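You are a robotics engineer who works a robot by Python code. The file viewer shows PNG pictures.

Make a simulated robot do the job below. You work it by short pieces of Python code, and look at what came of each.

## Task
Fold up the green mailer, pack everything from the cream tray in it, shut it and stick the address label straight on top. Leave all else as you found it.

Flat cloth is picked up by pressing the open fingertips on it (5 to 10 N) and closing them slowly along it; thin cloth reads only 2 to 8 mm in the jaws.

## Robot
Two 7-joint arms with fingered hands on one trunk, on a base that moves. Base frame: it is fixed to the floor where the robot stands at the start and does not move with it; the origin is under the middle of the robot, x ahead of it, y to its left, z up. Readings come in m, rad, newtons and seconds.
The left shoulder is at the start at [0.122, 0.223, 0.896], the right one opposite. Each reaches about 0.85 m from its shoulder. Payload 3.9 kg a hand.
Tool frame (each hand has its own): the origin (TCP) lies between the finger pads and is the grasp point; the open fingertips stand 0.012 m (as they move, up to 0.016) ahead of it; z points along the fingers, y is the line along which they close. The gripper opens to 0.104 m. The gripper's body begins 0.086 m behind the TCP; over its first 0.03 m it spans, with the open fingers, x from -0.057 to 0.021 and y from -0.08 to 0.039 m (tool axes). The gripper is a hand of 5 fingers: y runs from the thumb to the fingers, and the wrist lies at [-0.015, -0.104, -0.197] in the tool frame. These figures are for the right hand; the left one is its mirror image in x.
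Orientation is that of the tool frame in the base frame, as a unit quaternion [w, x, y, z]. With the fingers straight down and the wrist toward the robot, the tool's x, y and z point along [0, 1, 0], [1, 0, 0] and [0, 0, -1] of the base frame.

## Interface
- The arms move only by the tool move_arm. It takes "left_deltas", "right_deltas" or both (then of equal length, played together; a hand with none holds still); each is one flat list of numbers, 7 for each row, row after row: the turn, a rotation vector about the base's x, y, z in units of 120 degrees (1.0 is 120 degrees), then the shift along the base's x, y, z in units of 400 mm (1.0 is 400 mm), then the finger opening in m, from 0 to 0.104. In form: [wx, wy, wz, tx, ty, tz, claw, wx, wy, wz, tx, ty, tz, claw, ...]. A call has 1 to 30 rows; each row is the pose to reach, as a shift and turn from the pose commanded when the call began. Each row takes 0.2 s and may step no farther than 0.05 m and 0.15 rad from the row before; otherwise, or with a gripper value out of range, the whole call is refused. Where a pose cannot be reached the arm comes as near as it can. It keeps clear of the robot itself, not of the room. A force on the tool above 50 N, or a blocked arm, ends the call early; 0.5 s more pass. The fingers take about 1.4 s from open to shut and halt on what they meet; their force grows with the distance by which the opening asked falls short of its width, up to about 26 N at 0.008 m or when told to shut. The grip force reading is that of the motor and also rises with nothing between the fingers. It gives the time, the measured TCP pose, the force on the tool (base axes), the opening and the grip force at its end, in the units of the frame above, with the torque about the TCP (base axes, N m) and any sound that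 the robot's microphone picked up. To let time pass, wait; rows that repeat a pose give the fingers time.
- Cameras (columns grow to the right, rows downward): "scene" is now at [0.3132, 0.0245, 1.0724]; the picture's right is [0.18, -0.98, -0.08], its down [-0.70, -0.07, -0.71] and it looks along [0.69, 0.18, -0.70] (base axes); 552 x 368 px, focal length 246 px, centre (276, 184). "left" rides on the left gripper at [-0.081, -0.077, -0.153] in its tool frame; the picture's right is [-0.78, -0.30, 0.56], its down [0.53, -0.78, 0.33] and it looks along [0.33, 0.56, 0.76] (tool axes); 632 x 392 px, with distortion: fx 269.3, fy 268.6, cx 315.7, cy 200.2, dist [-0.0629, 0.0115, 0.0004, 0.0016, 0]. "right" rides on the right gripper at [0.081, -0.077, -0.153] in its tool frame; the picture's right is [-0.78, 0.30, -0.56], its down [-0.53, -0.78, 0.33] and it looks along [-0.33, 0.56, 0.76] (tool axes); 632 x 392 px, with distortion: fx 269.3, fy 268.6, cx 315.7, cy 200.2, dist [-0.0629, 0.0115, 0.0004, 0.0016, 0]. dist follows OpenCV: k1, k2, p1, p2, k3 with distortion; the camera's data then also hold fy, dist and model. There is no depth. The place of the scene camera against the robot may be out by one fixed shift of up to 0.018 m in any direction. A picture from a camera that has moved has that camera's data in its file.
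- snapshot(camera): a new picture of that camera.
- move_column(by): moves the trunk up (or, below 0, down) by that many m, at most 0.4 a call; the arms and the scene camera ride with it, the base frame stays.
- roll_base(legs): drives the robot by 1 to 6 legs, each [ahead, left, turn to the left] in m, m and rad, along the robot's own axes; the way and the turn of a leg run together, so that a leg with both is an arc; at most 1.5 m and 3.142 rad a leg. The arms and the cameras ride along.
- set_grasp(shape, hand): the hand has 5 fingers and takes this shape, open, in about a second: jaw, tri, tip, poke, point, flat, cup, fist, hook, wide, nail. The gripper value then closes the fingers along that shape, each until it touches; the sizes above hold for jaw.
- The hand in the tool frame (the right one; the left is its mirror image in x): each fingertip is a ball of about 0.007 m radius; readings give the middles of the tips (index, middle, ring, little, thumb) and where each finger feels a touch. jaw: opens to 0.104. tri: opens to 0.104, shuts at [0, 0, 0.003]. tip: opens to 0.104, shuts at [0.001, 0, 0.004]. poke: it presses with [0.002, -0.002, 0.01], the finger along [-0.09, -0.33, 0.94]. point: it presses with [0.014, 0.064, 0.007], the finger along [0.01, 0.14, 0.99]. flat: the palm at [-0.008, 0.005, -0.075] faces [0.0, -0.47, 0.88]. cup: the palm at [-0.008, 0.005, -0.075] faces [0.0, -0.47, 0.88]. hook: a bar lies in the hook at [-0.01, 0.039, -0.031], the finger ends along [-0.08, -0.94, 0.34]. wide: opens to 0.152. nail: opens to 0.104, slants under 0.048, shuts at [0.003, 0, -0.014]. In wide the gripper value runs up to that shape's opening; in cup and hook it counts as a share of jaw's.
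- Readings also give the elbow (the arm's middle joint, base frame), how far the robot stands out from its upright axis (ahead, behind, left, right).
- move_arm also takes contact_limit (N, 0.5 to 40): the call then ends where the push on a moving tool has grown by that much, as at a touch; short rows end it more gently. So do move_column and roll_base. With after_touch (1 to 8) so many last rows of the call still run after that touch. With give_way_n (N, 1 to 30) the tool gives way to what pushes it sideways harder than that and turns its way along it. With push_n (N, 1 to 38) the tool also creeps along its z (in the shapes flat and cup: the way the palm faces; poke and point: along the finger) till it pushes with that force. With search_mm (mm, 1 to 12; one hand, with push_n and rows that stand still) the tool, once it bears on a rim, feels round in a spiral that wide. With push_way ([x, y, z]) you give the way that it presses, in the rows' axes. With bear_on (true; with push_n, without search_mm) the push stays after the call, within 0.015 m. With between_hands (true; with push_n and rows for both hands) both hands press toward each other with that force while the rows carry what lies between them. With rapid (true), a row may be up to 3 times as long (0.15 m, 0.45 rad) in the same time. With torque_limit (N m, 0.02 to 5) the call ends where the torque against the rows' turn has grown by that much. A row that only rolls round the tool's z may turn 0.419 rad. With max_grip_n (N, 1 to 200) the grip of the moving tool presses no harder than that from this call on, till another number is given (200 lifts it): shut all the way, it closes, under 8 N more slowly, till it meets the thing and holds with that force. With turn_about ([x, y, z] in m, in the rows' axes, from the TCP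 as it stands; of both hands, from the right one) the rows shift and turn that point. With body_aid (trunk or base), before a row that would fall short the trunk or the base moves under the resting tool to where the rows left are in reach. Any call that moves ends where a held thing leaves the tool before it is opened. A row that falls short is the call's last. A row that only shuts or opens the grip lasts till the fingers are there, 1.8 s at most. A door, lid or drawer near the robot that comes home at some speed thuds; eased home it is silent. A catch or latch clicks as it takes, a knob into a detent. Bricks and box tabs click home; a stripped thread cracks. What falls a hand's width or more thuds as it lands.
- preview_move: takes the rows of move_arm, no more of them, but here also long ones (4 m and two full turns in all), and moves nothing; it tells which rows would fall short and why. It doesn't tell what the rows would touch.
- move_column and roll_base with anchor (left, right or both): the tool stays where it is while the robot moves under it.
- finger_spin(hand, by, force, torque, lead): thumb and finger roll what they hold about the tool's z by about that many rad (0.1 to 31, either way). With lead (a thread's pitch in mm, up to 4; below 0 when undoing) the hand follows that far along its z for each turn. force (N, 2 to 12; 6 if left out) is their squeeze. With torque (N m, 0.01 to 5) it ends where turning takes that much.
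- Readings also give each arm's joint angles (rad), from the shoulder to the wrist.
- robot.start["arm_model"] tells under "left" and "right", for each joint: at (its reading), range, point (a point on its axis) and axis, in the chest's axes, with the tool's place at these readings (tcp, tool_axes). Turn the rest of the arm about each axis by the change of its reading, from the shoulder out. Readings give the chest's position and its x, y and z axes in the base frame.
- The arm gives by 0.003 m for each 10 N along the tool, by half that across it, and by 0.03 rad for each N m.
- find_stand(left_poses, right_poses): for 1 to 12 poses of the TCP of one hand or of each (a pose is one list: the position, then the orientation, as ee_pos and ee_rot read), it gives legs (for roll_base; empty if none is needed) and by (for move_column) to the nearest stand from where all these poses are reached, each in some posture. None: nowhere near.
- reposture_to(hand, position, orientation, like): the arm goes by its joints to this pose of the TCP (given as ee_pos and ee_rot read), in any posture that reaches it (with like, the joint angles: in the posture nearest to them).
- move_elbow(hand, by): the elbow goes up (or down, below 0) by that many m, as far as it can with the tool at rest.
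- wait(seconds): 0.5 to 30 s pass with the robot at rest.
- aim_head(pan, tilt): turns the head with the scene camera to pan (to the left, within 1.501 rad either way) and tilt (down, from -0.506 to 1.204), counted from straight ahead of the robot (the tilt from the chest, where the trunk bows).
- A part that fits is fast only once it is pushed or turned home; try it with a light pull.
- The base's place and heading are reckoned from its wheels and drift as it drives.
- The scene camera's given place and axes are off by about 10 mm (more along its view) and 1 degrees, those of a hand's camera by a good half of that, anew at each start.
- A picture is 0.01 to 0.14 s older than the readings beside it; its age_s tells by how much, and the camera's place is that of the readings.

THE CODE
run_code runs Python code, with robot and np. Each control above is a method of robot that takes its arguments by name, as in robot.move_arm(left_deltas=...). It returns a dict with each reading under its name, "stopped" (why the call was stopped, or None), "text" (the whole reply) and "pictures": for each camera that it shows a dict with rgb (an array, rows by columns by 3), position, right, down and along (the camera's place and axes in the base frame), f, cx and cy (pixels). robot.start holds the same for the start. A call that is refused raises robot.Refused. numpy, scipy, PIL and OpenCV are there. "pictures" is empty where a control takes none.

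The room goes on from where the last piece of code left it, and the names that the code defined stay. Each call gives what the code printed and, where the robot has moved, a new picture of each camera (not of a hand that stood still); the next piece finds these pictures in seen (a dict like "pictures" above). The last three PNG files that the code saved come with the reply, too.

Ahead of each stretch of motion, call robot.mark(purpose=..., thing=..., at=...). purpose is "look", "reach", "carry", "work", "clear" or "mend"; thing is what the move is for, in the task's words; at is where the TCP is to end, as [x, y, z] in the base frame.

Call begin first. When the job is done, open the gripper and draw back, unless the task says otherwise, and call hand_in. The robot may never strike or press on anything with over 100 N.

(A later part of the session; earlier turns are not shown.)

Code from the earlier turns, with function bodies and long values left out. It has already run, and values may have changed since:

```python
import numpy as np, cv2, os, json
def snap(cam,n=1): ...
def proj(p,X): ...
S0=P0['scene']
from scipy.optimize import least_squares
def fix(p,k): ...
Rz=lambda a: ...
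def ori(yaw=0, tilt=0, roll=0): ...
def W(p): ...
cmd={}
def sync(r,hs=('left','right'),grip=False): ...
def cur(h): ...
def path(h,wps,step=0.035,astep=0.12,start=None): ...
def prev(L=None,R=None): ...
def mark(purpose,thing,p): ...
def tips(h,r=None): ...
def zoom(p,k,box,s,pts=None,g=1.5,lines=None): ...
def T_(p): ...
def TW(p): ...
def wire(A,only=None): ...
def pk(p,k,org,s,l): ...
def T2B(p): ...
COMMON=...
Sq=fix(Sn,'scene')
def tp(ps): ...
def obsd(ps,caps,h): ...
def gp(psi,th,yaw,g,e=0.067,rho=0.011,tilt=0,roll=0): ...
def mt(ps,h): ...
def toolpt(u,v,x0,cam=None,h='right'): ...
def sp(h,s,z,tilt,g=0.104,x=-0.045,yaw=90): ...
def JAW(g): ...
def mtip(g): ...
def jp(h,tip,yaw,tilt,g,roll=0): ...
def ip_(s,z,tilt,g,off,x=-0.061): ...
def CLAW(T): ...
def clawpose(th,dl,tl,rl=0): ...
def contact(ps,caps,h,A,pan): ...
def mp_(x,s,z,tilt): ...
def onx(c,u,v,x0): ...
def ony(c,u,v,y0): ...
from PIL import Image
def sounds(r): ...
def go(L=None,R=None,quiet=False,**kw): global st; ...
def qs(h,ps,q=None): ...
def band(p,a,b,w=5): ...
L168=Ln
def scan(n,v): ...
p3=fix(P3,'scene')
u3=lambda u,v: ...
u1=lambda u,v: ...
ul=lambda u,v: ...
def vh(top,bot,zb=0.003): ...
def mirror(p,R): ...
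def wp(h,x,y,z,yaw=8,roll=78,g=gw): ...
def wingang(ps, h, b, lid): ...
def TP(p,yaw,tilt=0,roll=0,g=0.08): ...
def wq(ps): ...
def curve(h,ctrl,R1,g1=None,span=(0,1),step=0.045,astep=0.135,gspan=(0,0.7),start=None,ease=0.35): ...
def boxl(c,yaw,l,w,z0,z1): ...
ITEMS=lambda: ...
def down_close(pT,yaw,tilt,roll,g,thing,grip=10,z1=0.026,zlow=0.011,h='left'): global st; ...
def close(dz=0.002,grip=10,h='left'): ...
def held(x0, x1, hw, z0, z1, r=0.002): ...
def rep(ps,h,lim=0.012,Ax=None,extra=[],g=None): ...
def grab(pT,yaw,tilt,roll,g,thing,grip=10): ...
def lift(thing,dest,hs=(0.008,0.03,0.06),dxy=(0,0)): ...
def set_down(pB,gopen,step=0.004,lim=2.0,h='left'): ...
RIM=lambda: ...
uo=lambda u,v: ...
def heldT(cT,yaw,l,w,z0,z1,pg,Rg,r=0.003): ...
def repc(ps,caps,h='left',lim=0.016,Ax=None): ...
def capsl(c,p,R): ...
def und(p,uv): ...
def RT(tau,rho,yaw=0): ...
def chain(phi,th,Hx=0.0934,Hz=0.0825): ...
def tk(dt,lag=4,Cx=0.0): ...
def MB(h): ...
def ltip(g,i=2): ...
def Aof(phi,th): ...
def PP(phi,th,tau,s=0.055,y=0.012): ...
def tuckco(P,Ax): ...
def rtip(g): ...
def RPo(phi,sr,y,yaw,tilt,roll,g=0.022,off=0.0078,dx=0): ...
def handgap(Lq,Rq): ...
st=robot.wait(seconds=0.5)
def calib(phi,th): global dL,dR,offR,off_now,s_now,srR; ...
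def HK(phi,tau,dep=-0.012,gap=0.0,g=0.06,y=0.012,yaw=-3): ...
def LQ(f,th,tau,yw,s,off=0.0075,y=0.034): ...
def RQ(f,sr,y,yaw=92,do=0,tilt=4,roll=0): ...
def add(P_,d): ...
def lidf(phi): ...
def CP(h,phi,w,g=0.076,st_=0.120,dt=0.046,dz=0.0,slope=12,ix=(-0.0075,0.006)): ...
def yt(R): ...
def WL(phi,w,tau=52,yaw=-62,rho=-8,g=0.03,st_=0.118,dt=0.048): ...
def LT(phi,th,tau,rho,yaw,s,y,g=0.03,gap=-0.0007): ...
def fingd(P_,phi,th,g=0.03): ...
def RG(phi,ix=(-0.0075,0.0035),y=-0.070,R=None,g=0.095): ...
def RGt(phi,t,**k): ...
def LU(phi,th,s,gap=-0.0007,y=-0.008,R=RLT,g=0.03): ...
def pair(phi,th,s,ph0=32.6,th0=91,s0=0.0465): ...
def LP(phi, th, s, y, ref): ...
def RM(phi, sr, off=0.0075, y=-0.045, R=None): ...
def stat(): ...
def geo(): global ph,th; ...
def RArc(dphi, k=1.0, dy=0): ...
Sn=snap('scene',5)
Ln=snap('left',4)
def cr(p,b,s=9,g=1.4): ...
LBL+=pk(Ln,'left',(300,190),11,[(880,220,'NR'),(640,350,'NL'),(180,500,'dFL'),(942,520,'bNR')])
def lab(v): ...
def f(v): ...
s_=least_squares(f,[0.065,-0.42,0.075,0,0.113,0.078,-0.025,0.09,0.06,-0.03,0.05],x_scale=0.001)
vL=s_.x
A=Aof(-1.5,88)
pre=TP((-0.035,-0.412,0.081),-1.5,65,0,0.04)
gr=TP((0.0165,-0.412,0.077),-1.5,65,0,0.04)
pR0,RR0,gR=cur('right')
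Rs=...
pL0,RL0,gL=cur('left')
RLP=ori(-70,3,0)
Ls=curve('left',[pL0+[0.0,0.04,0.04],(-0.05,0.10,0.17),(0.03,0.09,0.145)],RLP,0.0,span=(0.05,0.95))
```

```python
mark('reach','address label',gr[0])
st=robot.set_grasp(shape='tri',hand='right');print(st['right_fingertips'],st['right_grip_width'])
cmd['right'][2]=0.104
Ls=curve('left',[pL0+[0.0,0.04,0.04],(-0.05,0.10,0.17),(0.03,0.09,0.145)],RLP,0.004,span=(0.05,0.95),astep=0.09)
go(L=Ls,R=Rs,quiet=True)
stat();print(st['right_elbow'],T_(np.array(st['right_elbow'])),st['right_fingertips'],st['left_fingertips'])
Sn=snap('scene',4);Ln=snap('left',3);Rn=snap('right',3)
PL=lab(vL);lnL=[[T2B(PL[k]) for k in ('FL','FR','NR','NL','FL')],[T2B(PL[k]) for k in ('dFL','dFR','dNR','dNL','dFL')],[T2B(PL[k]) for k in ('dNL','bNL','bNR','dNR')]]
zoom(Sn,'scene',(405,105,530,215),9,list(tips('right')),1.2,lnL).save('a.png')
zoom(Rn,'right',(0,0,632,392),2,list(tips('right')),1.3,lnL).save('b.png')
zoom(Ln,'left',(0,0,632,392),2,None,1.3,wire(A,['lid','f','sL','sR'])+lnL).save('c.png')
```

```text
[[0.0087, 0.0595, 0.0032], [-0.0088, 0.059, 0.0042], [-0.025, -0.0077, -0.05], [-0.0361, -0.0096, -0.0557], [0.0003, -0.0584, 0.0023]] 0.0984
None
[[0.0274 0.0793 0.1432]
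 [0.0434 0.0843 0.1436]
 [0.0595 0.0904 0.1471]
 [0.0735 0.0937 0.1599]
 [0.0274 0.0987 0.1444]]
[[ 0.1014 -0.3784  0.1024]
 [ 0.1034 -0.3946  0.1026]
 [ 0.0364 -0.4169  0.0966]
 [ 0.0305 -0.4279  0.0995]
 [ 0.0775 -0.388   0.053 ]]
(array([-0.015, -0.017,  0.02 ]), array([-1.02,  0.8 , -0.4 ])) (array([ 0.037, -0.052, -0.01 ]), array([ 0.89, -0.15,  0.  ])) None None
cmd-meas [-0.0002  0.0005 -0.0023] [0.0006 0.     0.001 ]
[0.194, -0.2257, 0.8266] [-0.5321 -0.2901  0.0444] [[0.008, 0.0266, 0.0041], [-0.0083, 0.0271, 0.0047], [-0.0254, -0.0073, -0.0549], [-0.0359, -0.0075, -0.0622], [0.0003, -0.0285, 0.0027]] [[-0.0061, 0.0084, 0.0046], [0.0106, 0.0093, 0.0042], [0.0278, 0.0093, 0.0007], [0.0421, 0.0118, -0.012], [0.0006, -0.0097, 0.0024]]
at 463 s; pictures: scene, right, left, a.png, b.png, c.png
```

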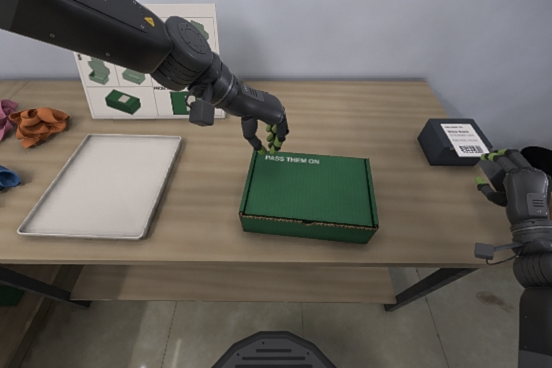

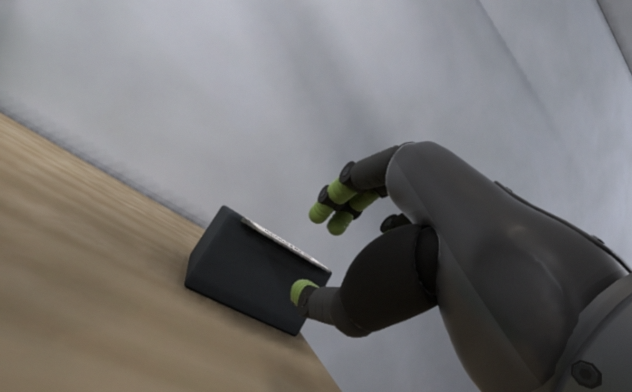

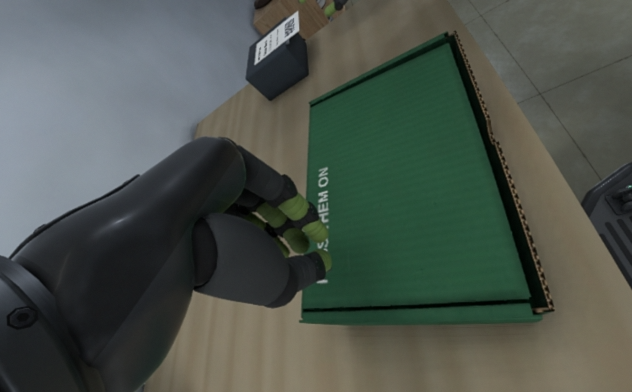

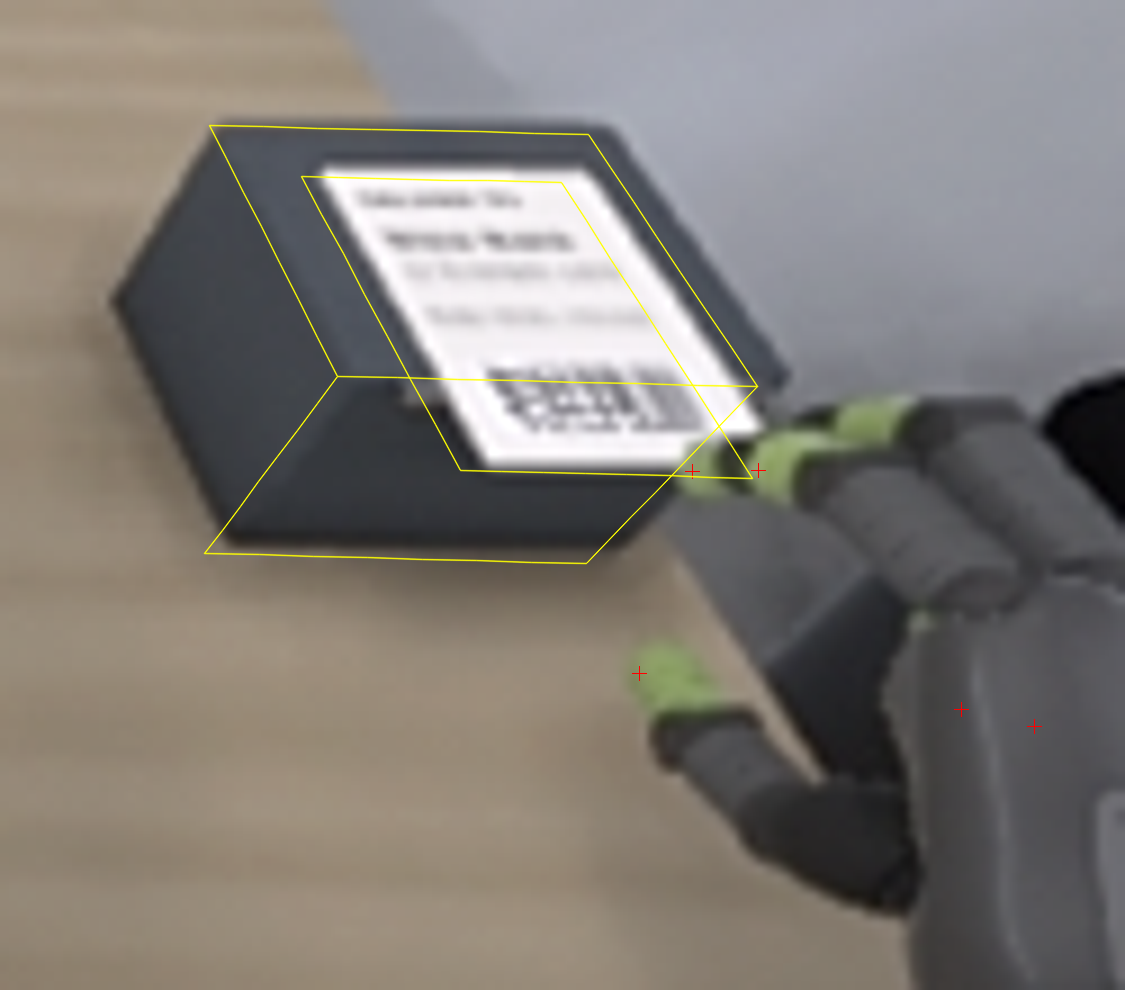

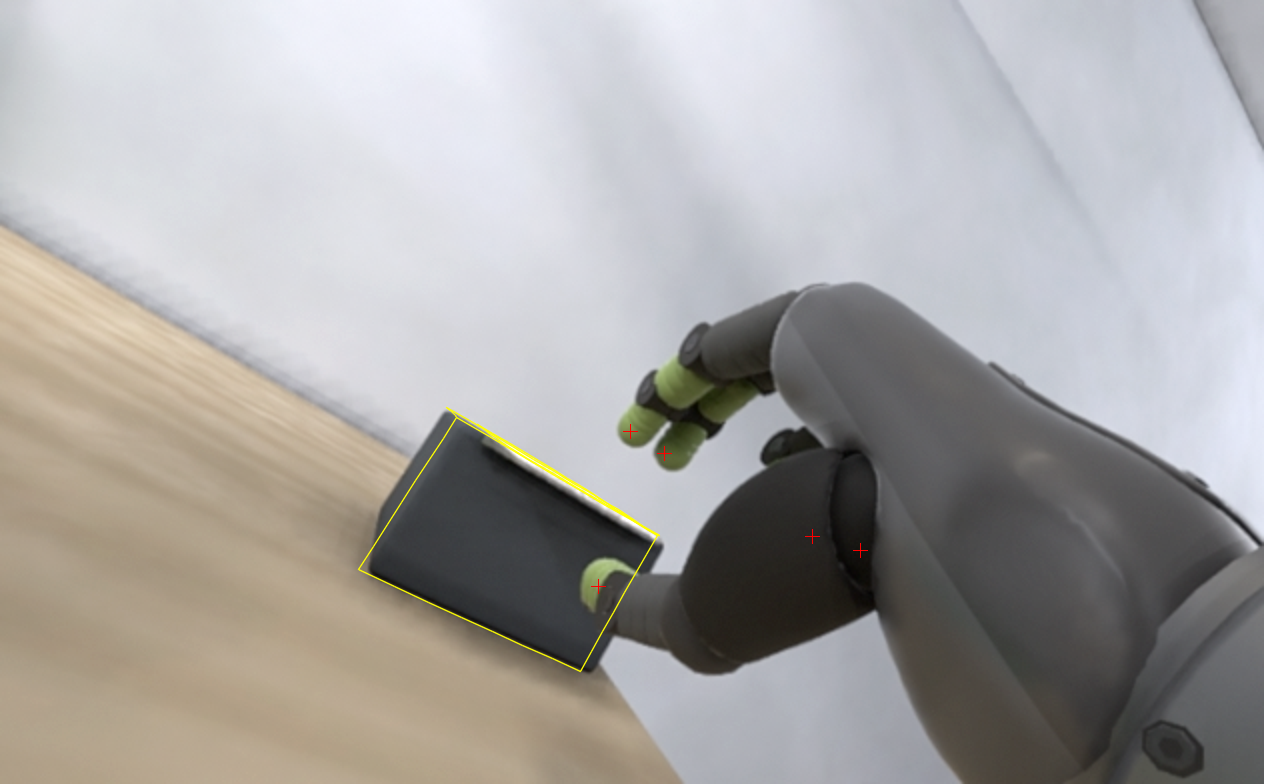

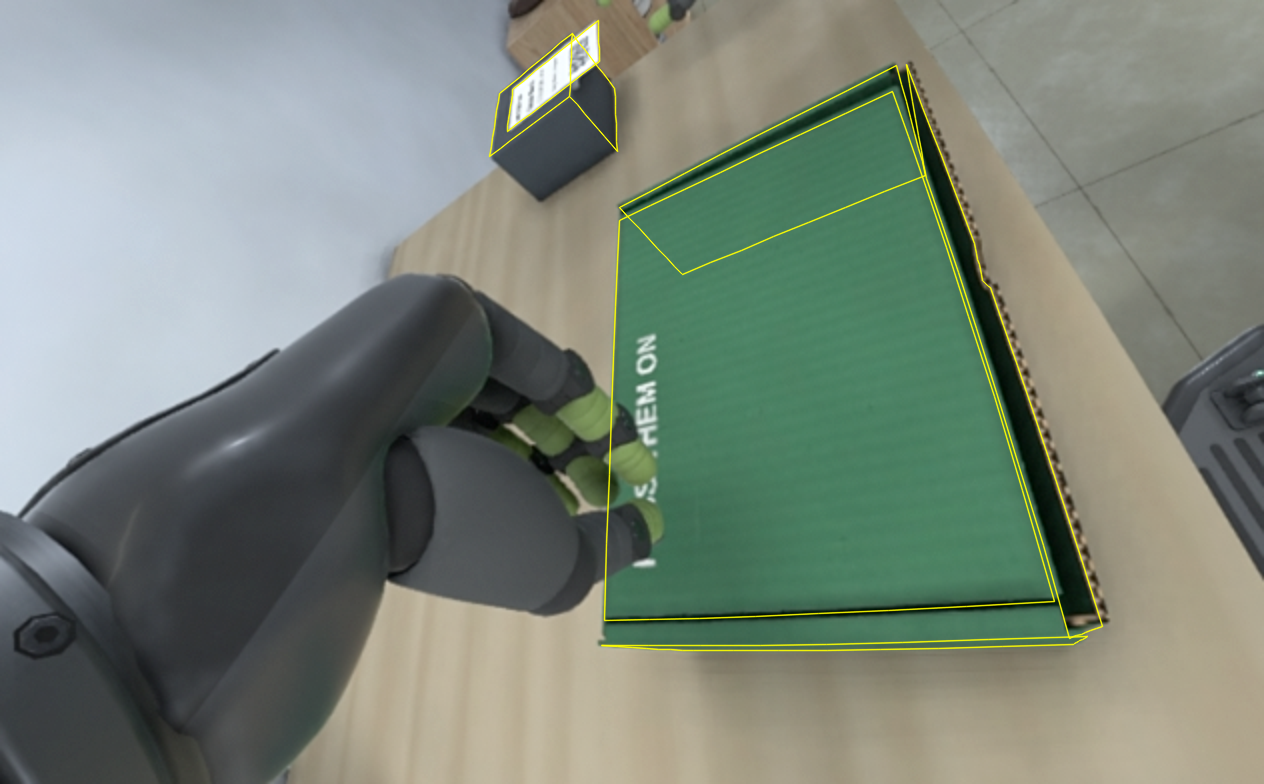

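```python
zoom(Rn,'right',(170,190,350,345),7,None,1.8).save('a.png')
zoom(Ln,'left',(235,0,355,105),10,list(tips('right')),1.3).save('b.png')
zoom(Sn,'scene',(405,105,530,215),9,None,1.3).save('c.png')
```

```text
at 463 s; pictures: a.png, b.png, c.png
```

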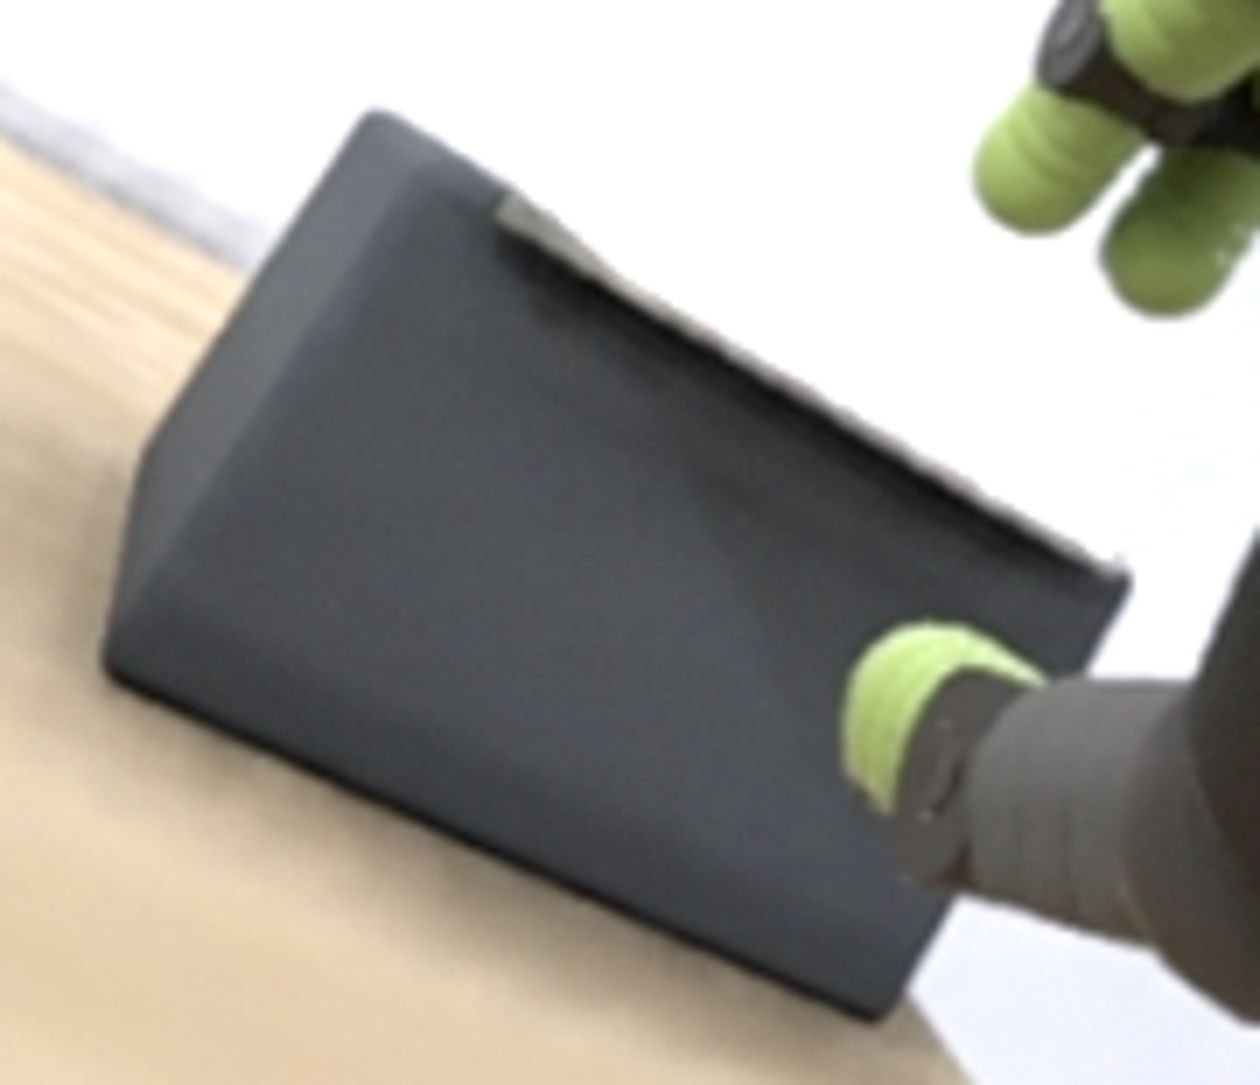

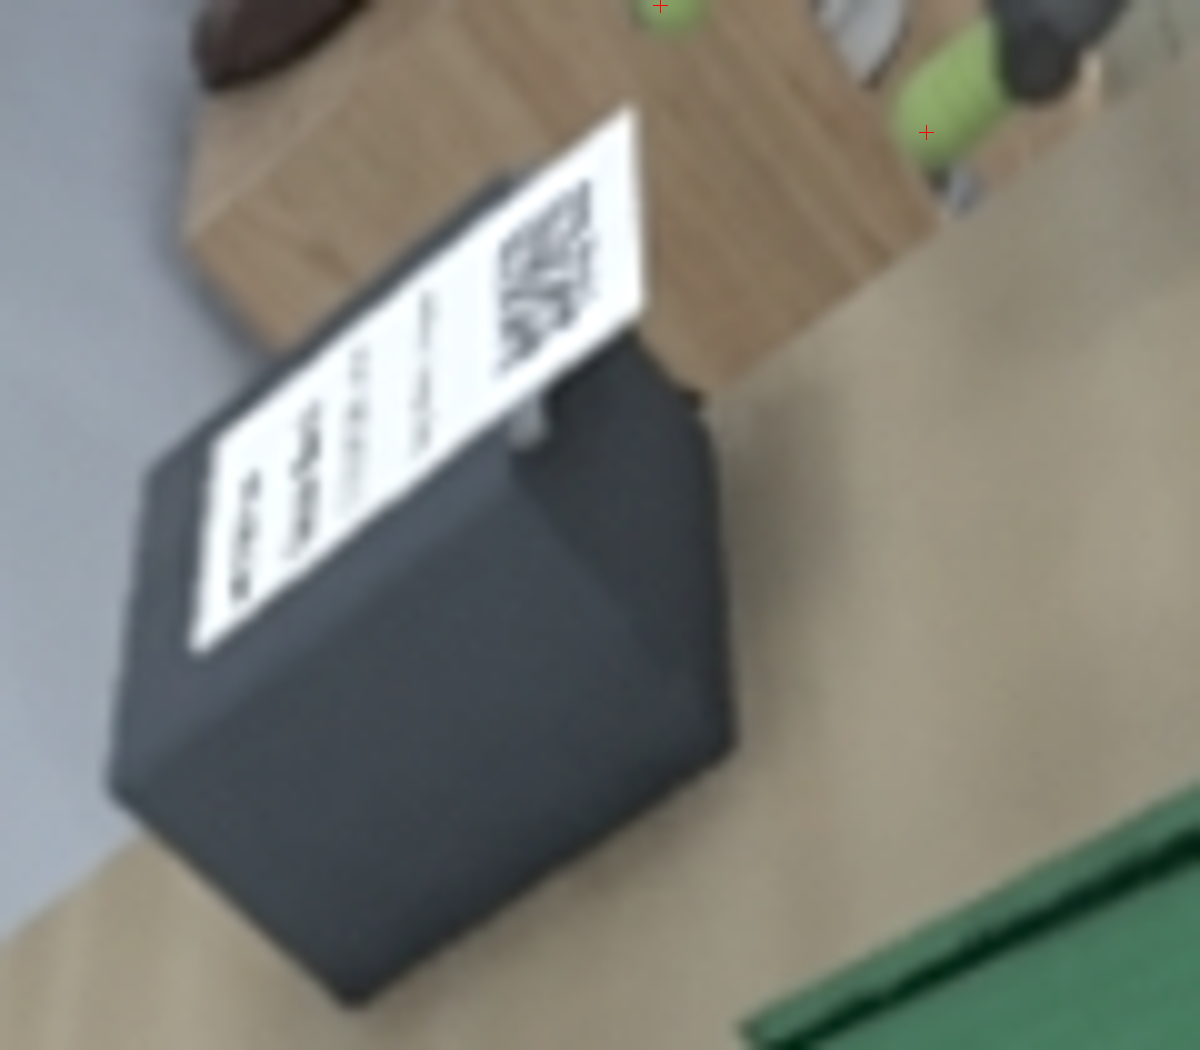

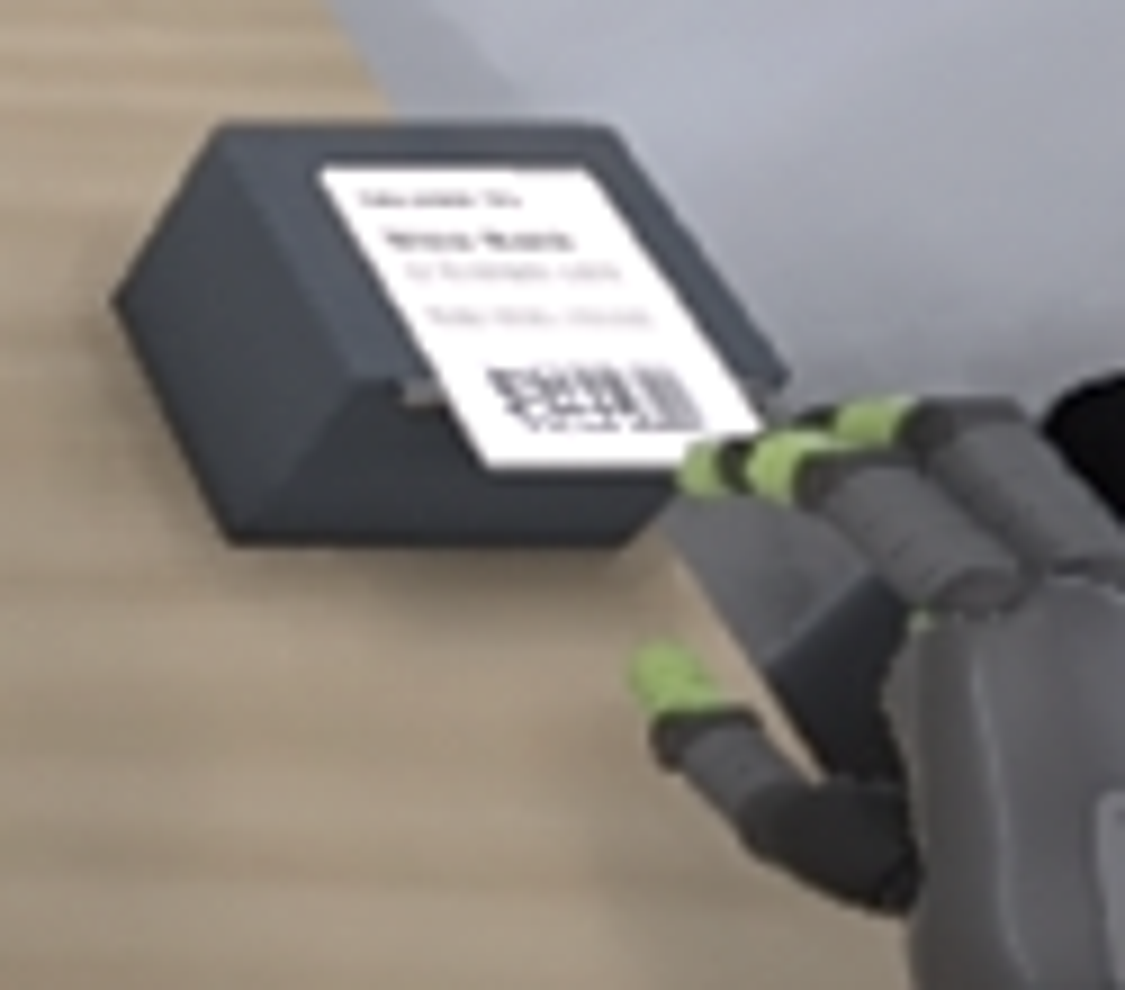

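```python
tr=tips('right')
qS=fix(Sn,'scene');qL=fix(Ln,'left')
oS=np.mean([np.array([405+660/9,105+672/9])-proj(qS,W(tr[4])),np.array([405+705/9,105+470/9])-proj(qS,W(tr[0]))],0)
oL=np.mean([np.array([235+93.0,12.8])-proj(qL,W(tr[4])),np.array([235+66.9,0.4])-proj(qL,W(tr[1]))],0);print(oS,oL)
sh=lambda l,o:[(a[0],a[1]-o[0],a[2]-o[1],a[3]) for a in l]
LB2=sh(pk(Sn,'scene',(405,105),9,[(317,168,'FL'),(585,168,'FR'),(487,467,'NL'),(612,122,'dFR'),(220,122,'dFL'),(795,376,'dNR'),(355,380,'dNL'),(230,548,'bNL'),(620,549,'bNR'),(108,300,'bFL'),(410,406,'lipL')]),oS)
LB2+=sh(pk(Ln,'left',(235,0),10,[(190,658,'FL'),(212,440,'FR'),(636,100,'NR'),(646,308,'NL'),(103,795,'dFL'),(148,470,'dFR'),(352,1013,'bFL'),(742,745,'bNL'),(545,435,'lipL')]),oL)
LB2+=pk(Rn,'right',(170,190),7,[(98,672,'bNL'),(878,1028,'bNR'),(1138,578,'dNR'),(372,100,'dFL'),(497,218,'lipL')])
def f(v):
    P=lab(v);return np.concatenate([proj(o[0],TW(P[o[3]]))-np.array(o[1:3]) for o in LB2])
s_=least_squares(f,vL,x_scale=0.001);vL=s_.x;print(vL.round(4),np.degrees(vL[3]));print(s_.fun.round(1).reshape(-1,2).T)
PL=lab(vL);print({k:p.round(4) for k,p in PL.items()})
print('tips T',[T_(W(p)).round(4) for p in tr])
lnL=[[T2B(PL[k]) for k in ('FL','FR','NR','NL','FL')]]
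zoom(Rn,'right',(170,190,350,345),7,list(tr),1.0,lnL).save('a.png')
```

```text
[ 1.8491 -0.1759] [0.8768 1.7274]
[ 0.0648 -0.4191  0.0741  0.0004  0.1172  0.0797 -0.0231  0.0832  0.0585 -0.0328  0.0491] 0.02018374305573017
[[ 0.5  0.9  0.6  0.5  0.7  0.2  1.2  0.4  0.7  1.   0.3  0.5  0.6  0.5  0.6  0.4  0.1  0.4 -0.1  0.5 -0.1  0.5  0.5  0.4  0.9]
 [ 0.9  1.   0.1  0.5  0.3  0.2 -0.6  0.2  0.4  0.5 -0.3  1.9  2.   0.9  0.9  0.9  1.3  1.5  2.1  0.3  0.3 -0.1 -1.2  0.2 -1.7]]
{'FL': array([ 0.1234, -0.3792,  0.0741]), 'FR': array([ 0.1234, -0.4589,  0.0741]), 'NR': array([ 0.0062, -0.4589,  0.0741]), 'NL': array([ 0.0061, -0.3792,  0.0741]), 'dFR': array([ 0.148 , -0.4775,  0.0731]), 'dFL': array([ 0.148 , -0.3605,  0.0731]), 'dNR': array([ 0.0417, -0.4775,  0.0731]), 'dNL': array([ 0.0416, -0.3606,  0.0731]), 'bNL': array([ 0.0416, -0.3606,  0.    ]), 'bNR': array([ 0.0417, -0.4775,  0.    ]), 'bFL': array([ 0.148 , -0.3605,  0.    ]), 'lipL': array([ 0.032 , -0.37  ,  0.0721])}
tips T [array([-0.0204, -0.4043,  0.1024]), array([-0.02  , -0.4206,  0.1026]), array([-0.089 , -0.4362,  0.0966]), array([-0.0959, -0.4465,  0.0995]), array([-0.0452, -0.4115,  0.053 ])]
at 463 s; pictures: a.png
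```

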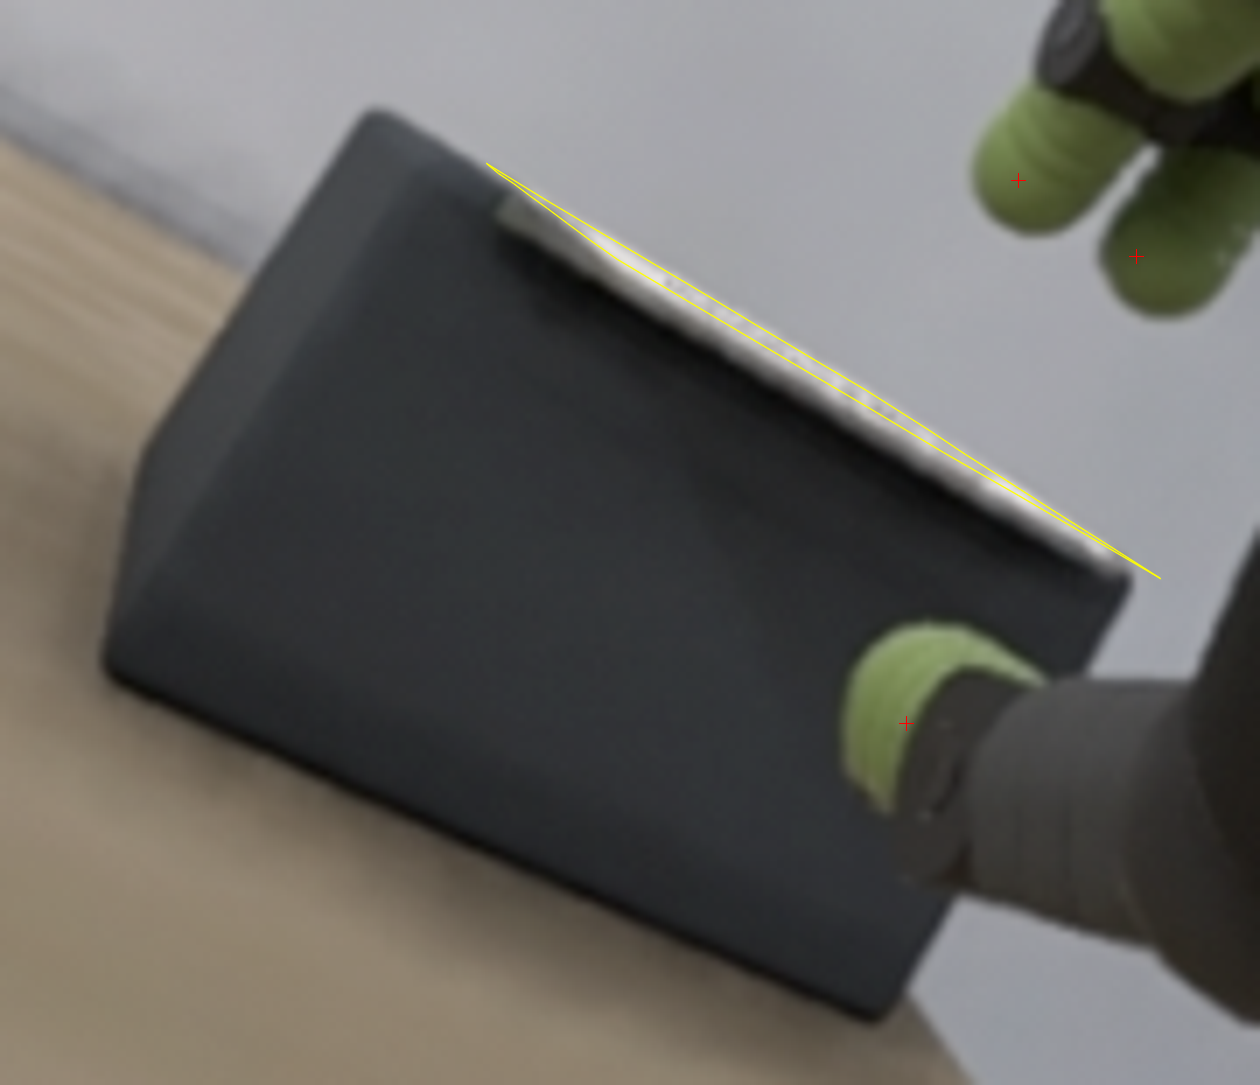

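```python
gr=TP((0.0205,-0.418,0.0762),0,65,0,0.024)
mid_=TP((-0.008,-0.418,0.0775),0,65,0,0.03)
Rs=path('right',[mid_+(0.015,),gr+(0.011,)])
mark('reach','address label',gr[0])
go(R=Rs,quiet=True)
stat();tr=tips('right');print('tips T',[T_(W(p)).round(4) for p in tr])
Sn=snap('scene',3);Ln=snap('left',3);Rn=snap('right',3)
zoom(Rn,'right',(190,150,410,345),5,list(tr),1.2,lnL).save('a.png')
zoom(Ln,'left',(235,0,355,105),10,list(tr),1.3,lnL).save('b.png')
zoom(Sn,'scene',(405,105,530,215),9,None,1.3).save('c.png')
```

```text
None
[[0.0275 0.0797 0.1426]
 [0.0434 0.0847 0.143 ]
 [0.0595 0.0908 0.1465]
 [0.0736 0.0941 0.1593]
 [0.0274 0.0991 0.1437]]
[[ 0.1534 -0.376   0.0951]
 [ 0.1559 -0.3942  0.0951]
 [ 0.0928 -0.4164  0.096 ]
 [ 0.0871 -0.4275  0.0989]
 [ 0.1367 -0.3869  0.0592]]
(array([ 0.014, -0.025, -0.02 ]), array([-0.1 ,  0.03,  0.7 ])) (array([ 0.039, -0.011, -0.01 ]), array([-0.3 , -0.33, -0.7 ])) None None
cmd-meas [-0.0002  0.     -0.0017] [ 0.0006 -0.002  -0.0033]
tips T [array([ 0.0316, -0.4071,  0.0951]), array([ 0.0322, -0.4254,  0.0951]), array([-0.0328, -0.4413,  0.096 ]), array([-0.0395, -0.4518,  0.0989]), array([ 0.0138, -0.4162,  0.0592])]
at 465 s; pictures: scene, right, a.png, b.png, c.png
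```

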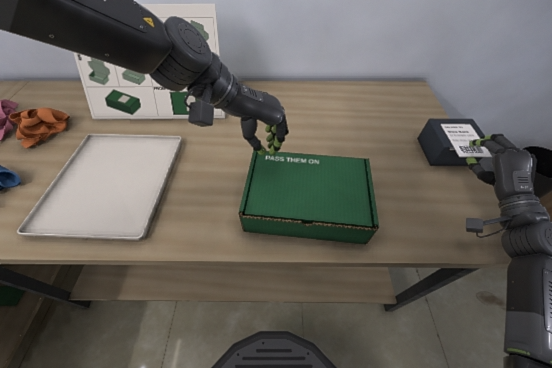

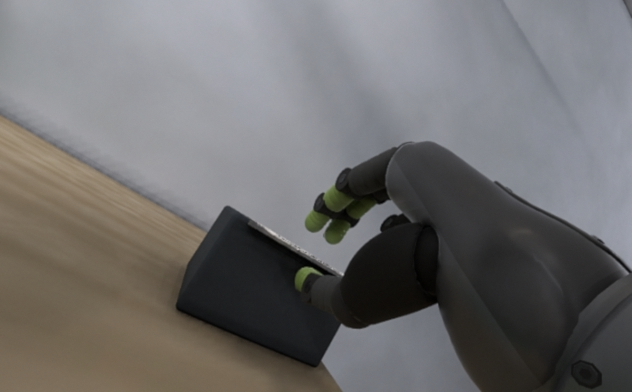

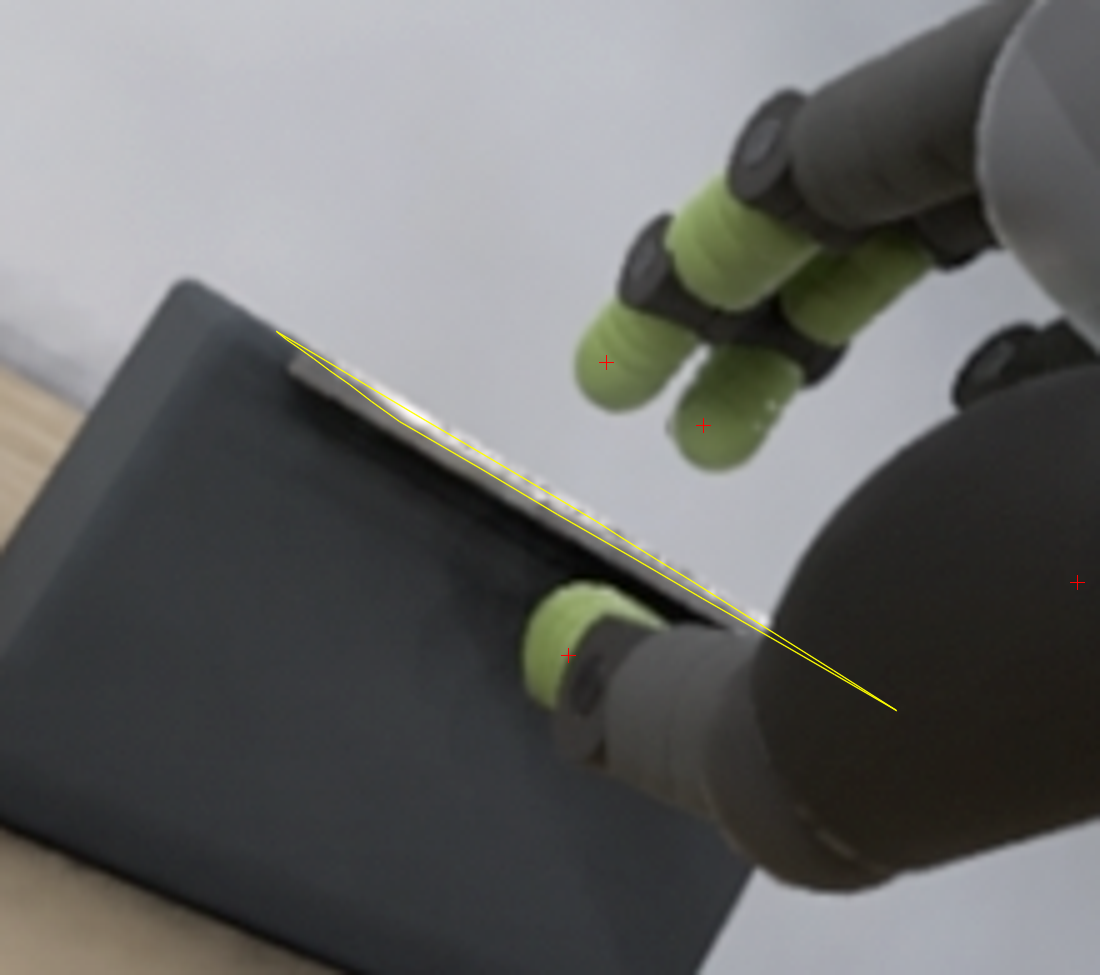

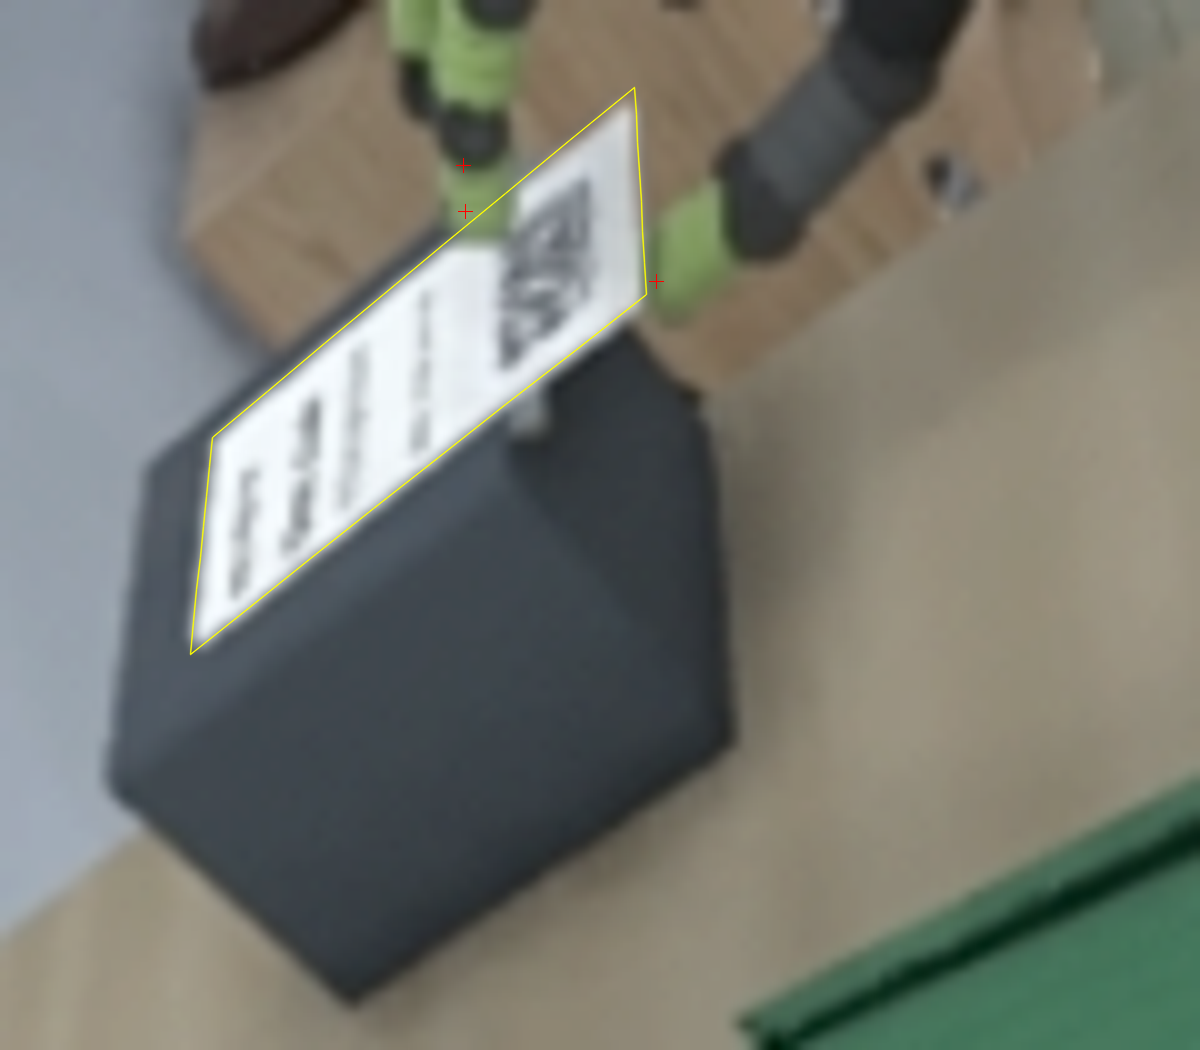

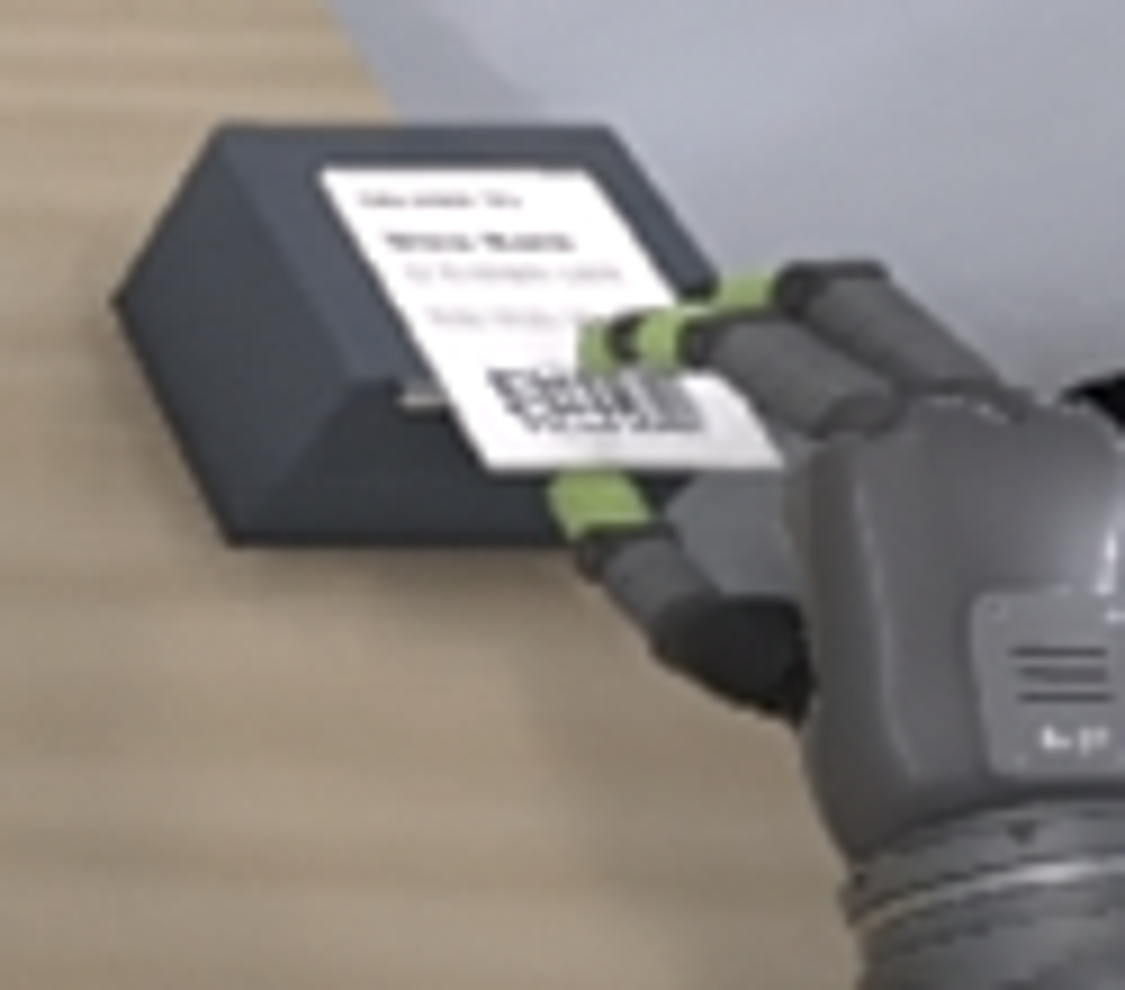

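```python
p,R_,g=cur('right');p=p+[0,0,-0.0032]
mark('reach','address label',p)
go(R=[(p,R_,0.018),(p,R_,0.0),(p,R_,0.0)],max_grip_n=7,quiet=True)
stat();tr=tips('right');print('tips T',[T_(W(p)).round(4) for p in tr],st['right_grip_width'],st['right_grasp_force'],st['right_fingertips'])
Sn=snap('scene',3);Ln=snap('left',3);Rn=snap('right',3)
zoom(Rn,'right',(190,150,410,345),5,list(tr),1.2,lnL).save('a.png')
zoom(Ln,'left',(235,0,355,105),10,list(tr),1.3,lnL).save('b.png')
zoom(Sn,'scene',(405,105,530,215),9,None,1.3).save('c.png')
```

```text
None
[[0.0272 0.0797 0.1427]
 [0.0432 0.0847 0.1431]
 [0.0593 0.0908 0.1466]
 [0.0733 0.0941 0.1594]
 [0.0272 0.0991 0.1439]]
[[ 0.1473 -0.3772  0.0779]
 [ 0.1481 -0.3953  0.0791]
 [ 0.0894 -0.4172  0.0934]
 [ 0.0839 -0.4294  0.0951]
 [ 0.1405 -0.3871  0.0669]]
(array([ 0.007, -0.012,  0.04 ]), array([-0.37, -0.21, -0.4 ])) (array([ 0.043, -0.106,  0.04 ]), array([ 0.86, -0.65,  3.3 ])) None [[0.008, 0.0005, 0.0065], [-0.0083, 0.0014, 0.0071], None, None, [-0.0003, -0.0047, -0.0041]]
cmd-meas [ 0.      0.0001 -0.0018] [ 0.0017 -0.0011 -0.0021]
tips T [array([ 0.0254, -0.4077,  0.0779]), array([ 0.0243, -0.4258,  0.0791]), array([-0.0363, -0.4417,  0.0934]), array([-0.0429, -0.4534,  0.0951]), array([ 0.0176, -0.4169,  0.0669])] 0.0008 7.2 [[0.009, 0.0052, 0.0047], [-0.0091, 0.0059, 0.0032], [-0.0248, -0.0065, -0.0579], [-0.0364, -0.0077, -0.0647], [-0.0002, -0.008, 0.0022]]
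at 466 s; pictures: scene, right, a.png, b.png, c.png
```

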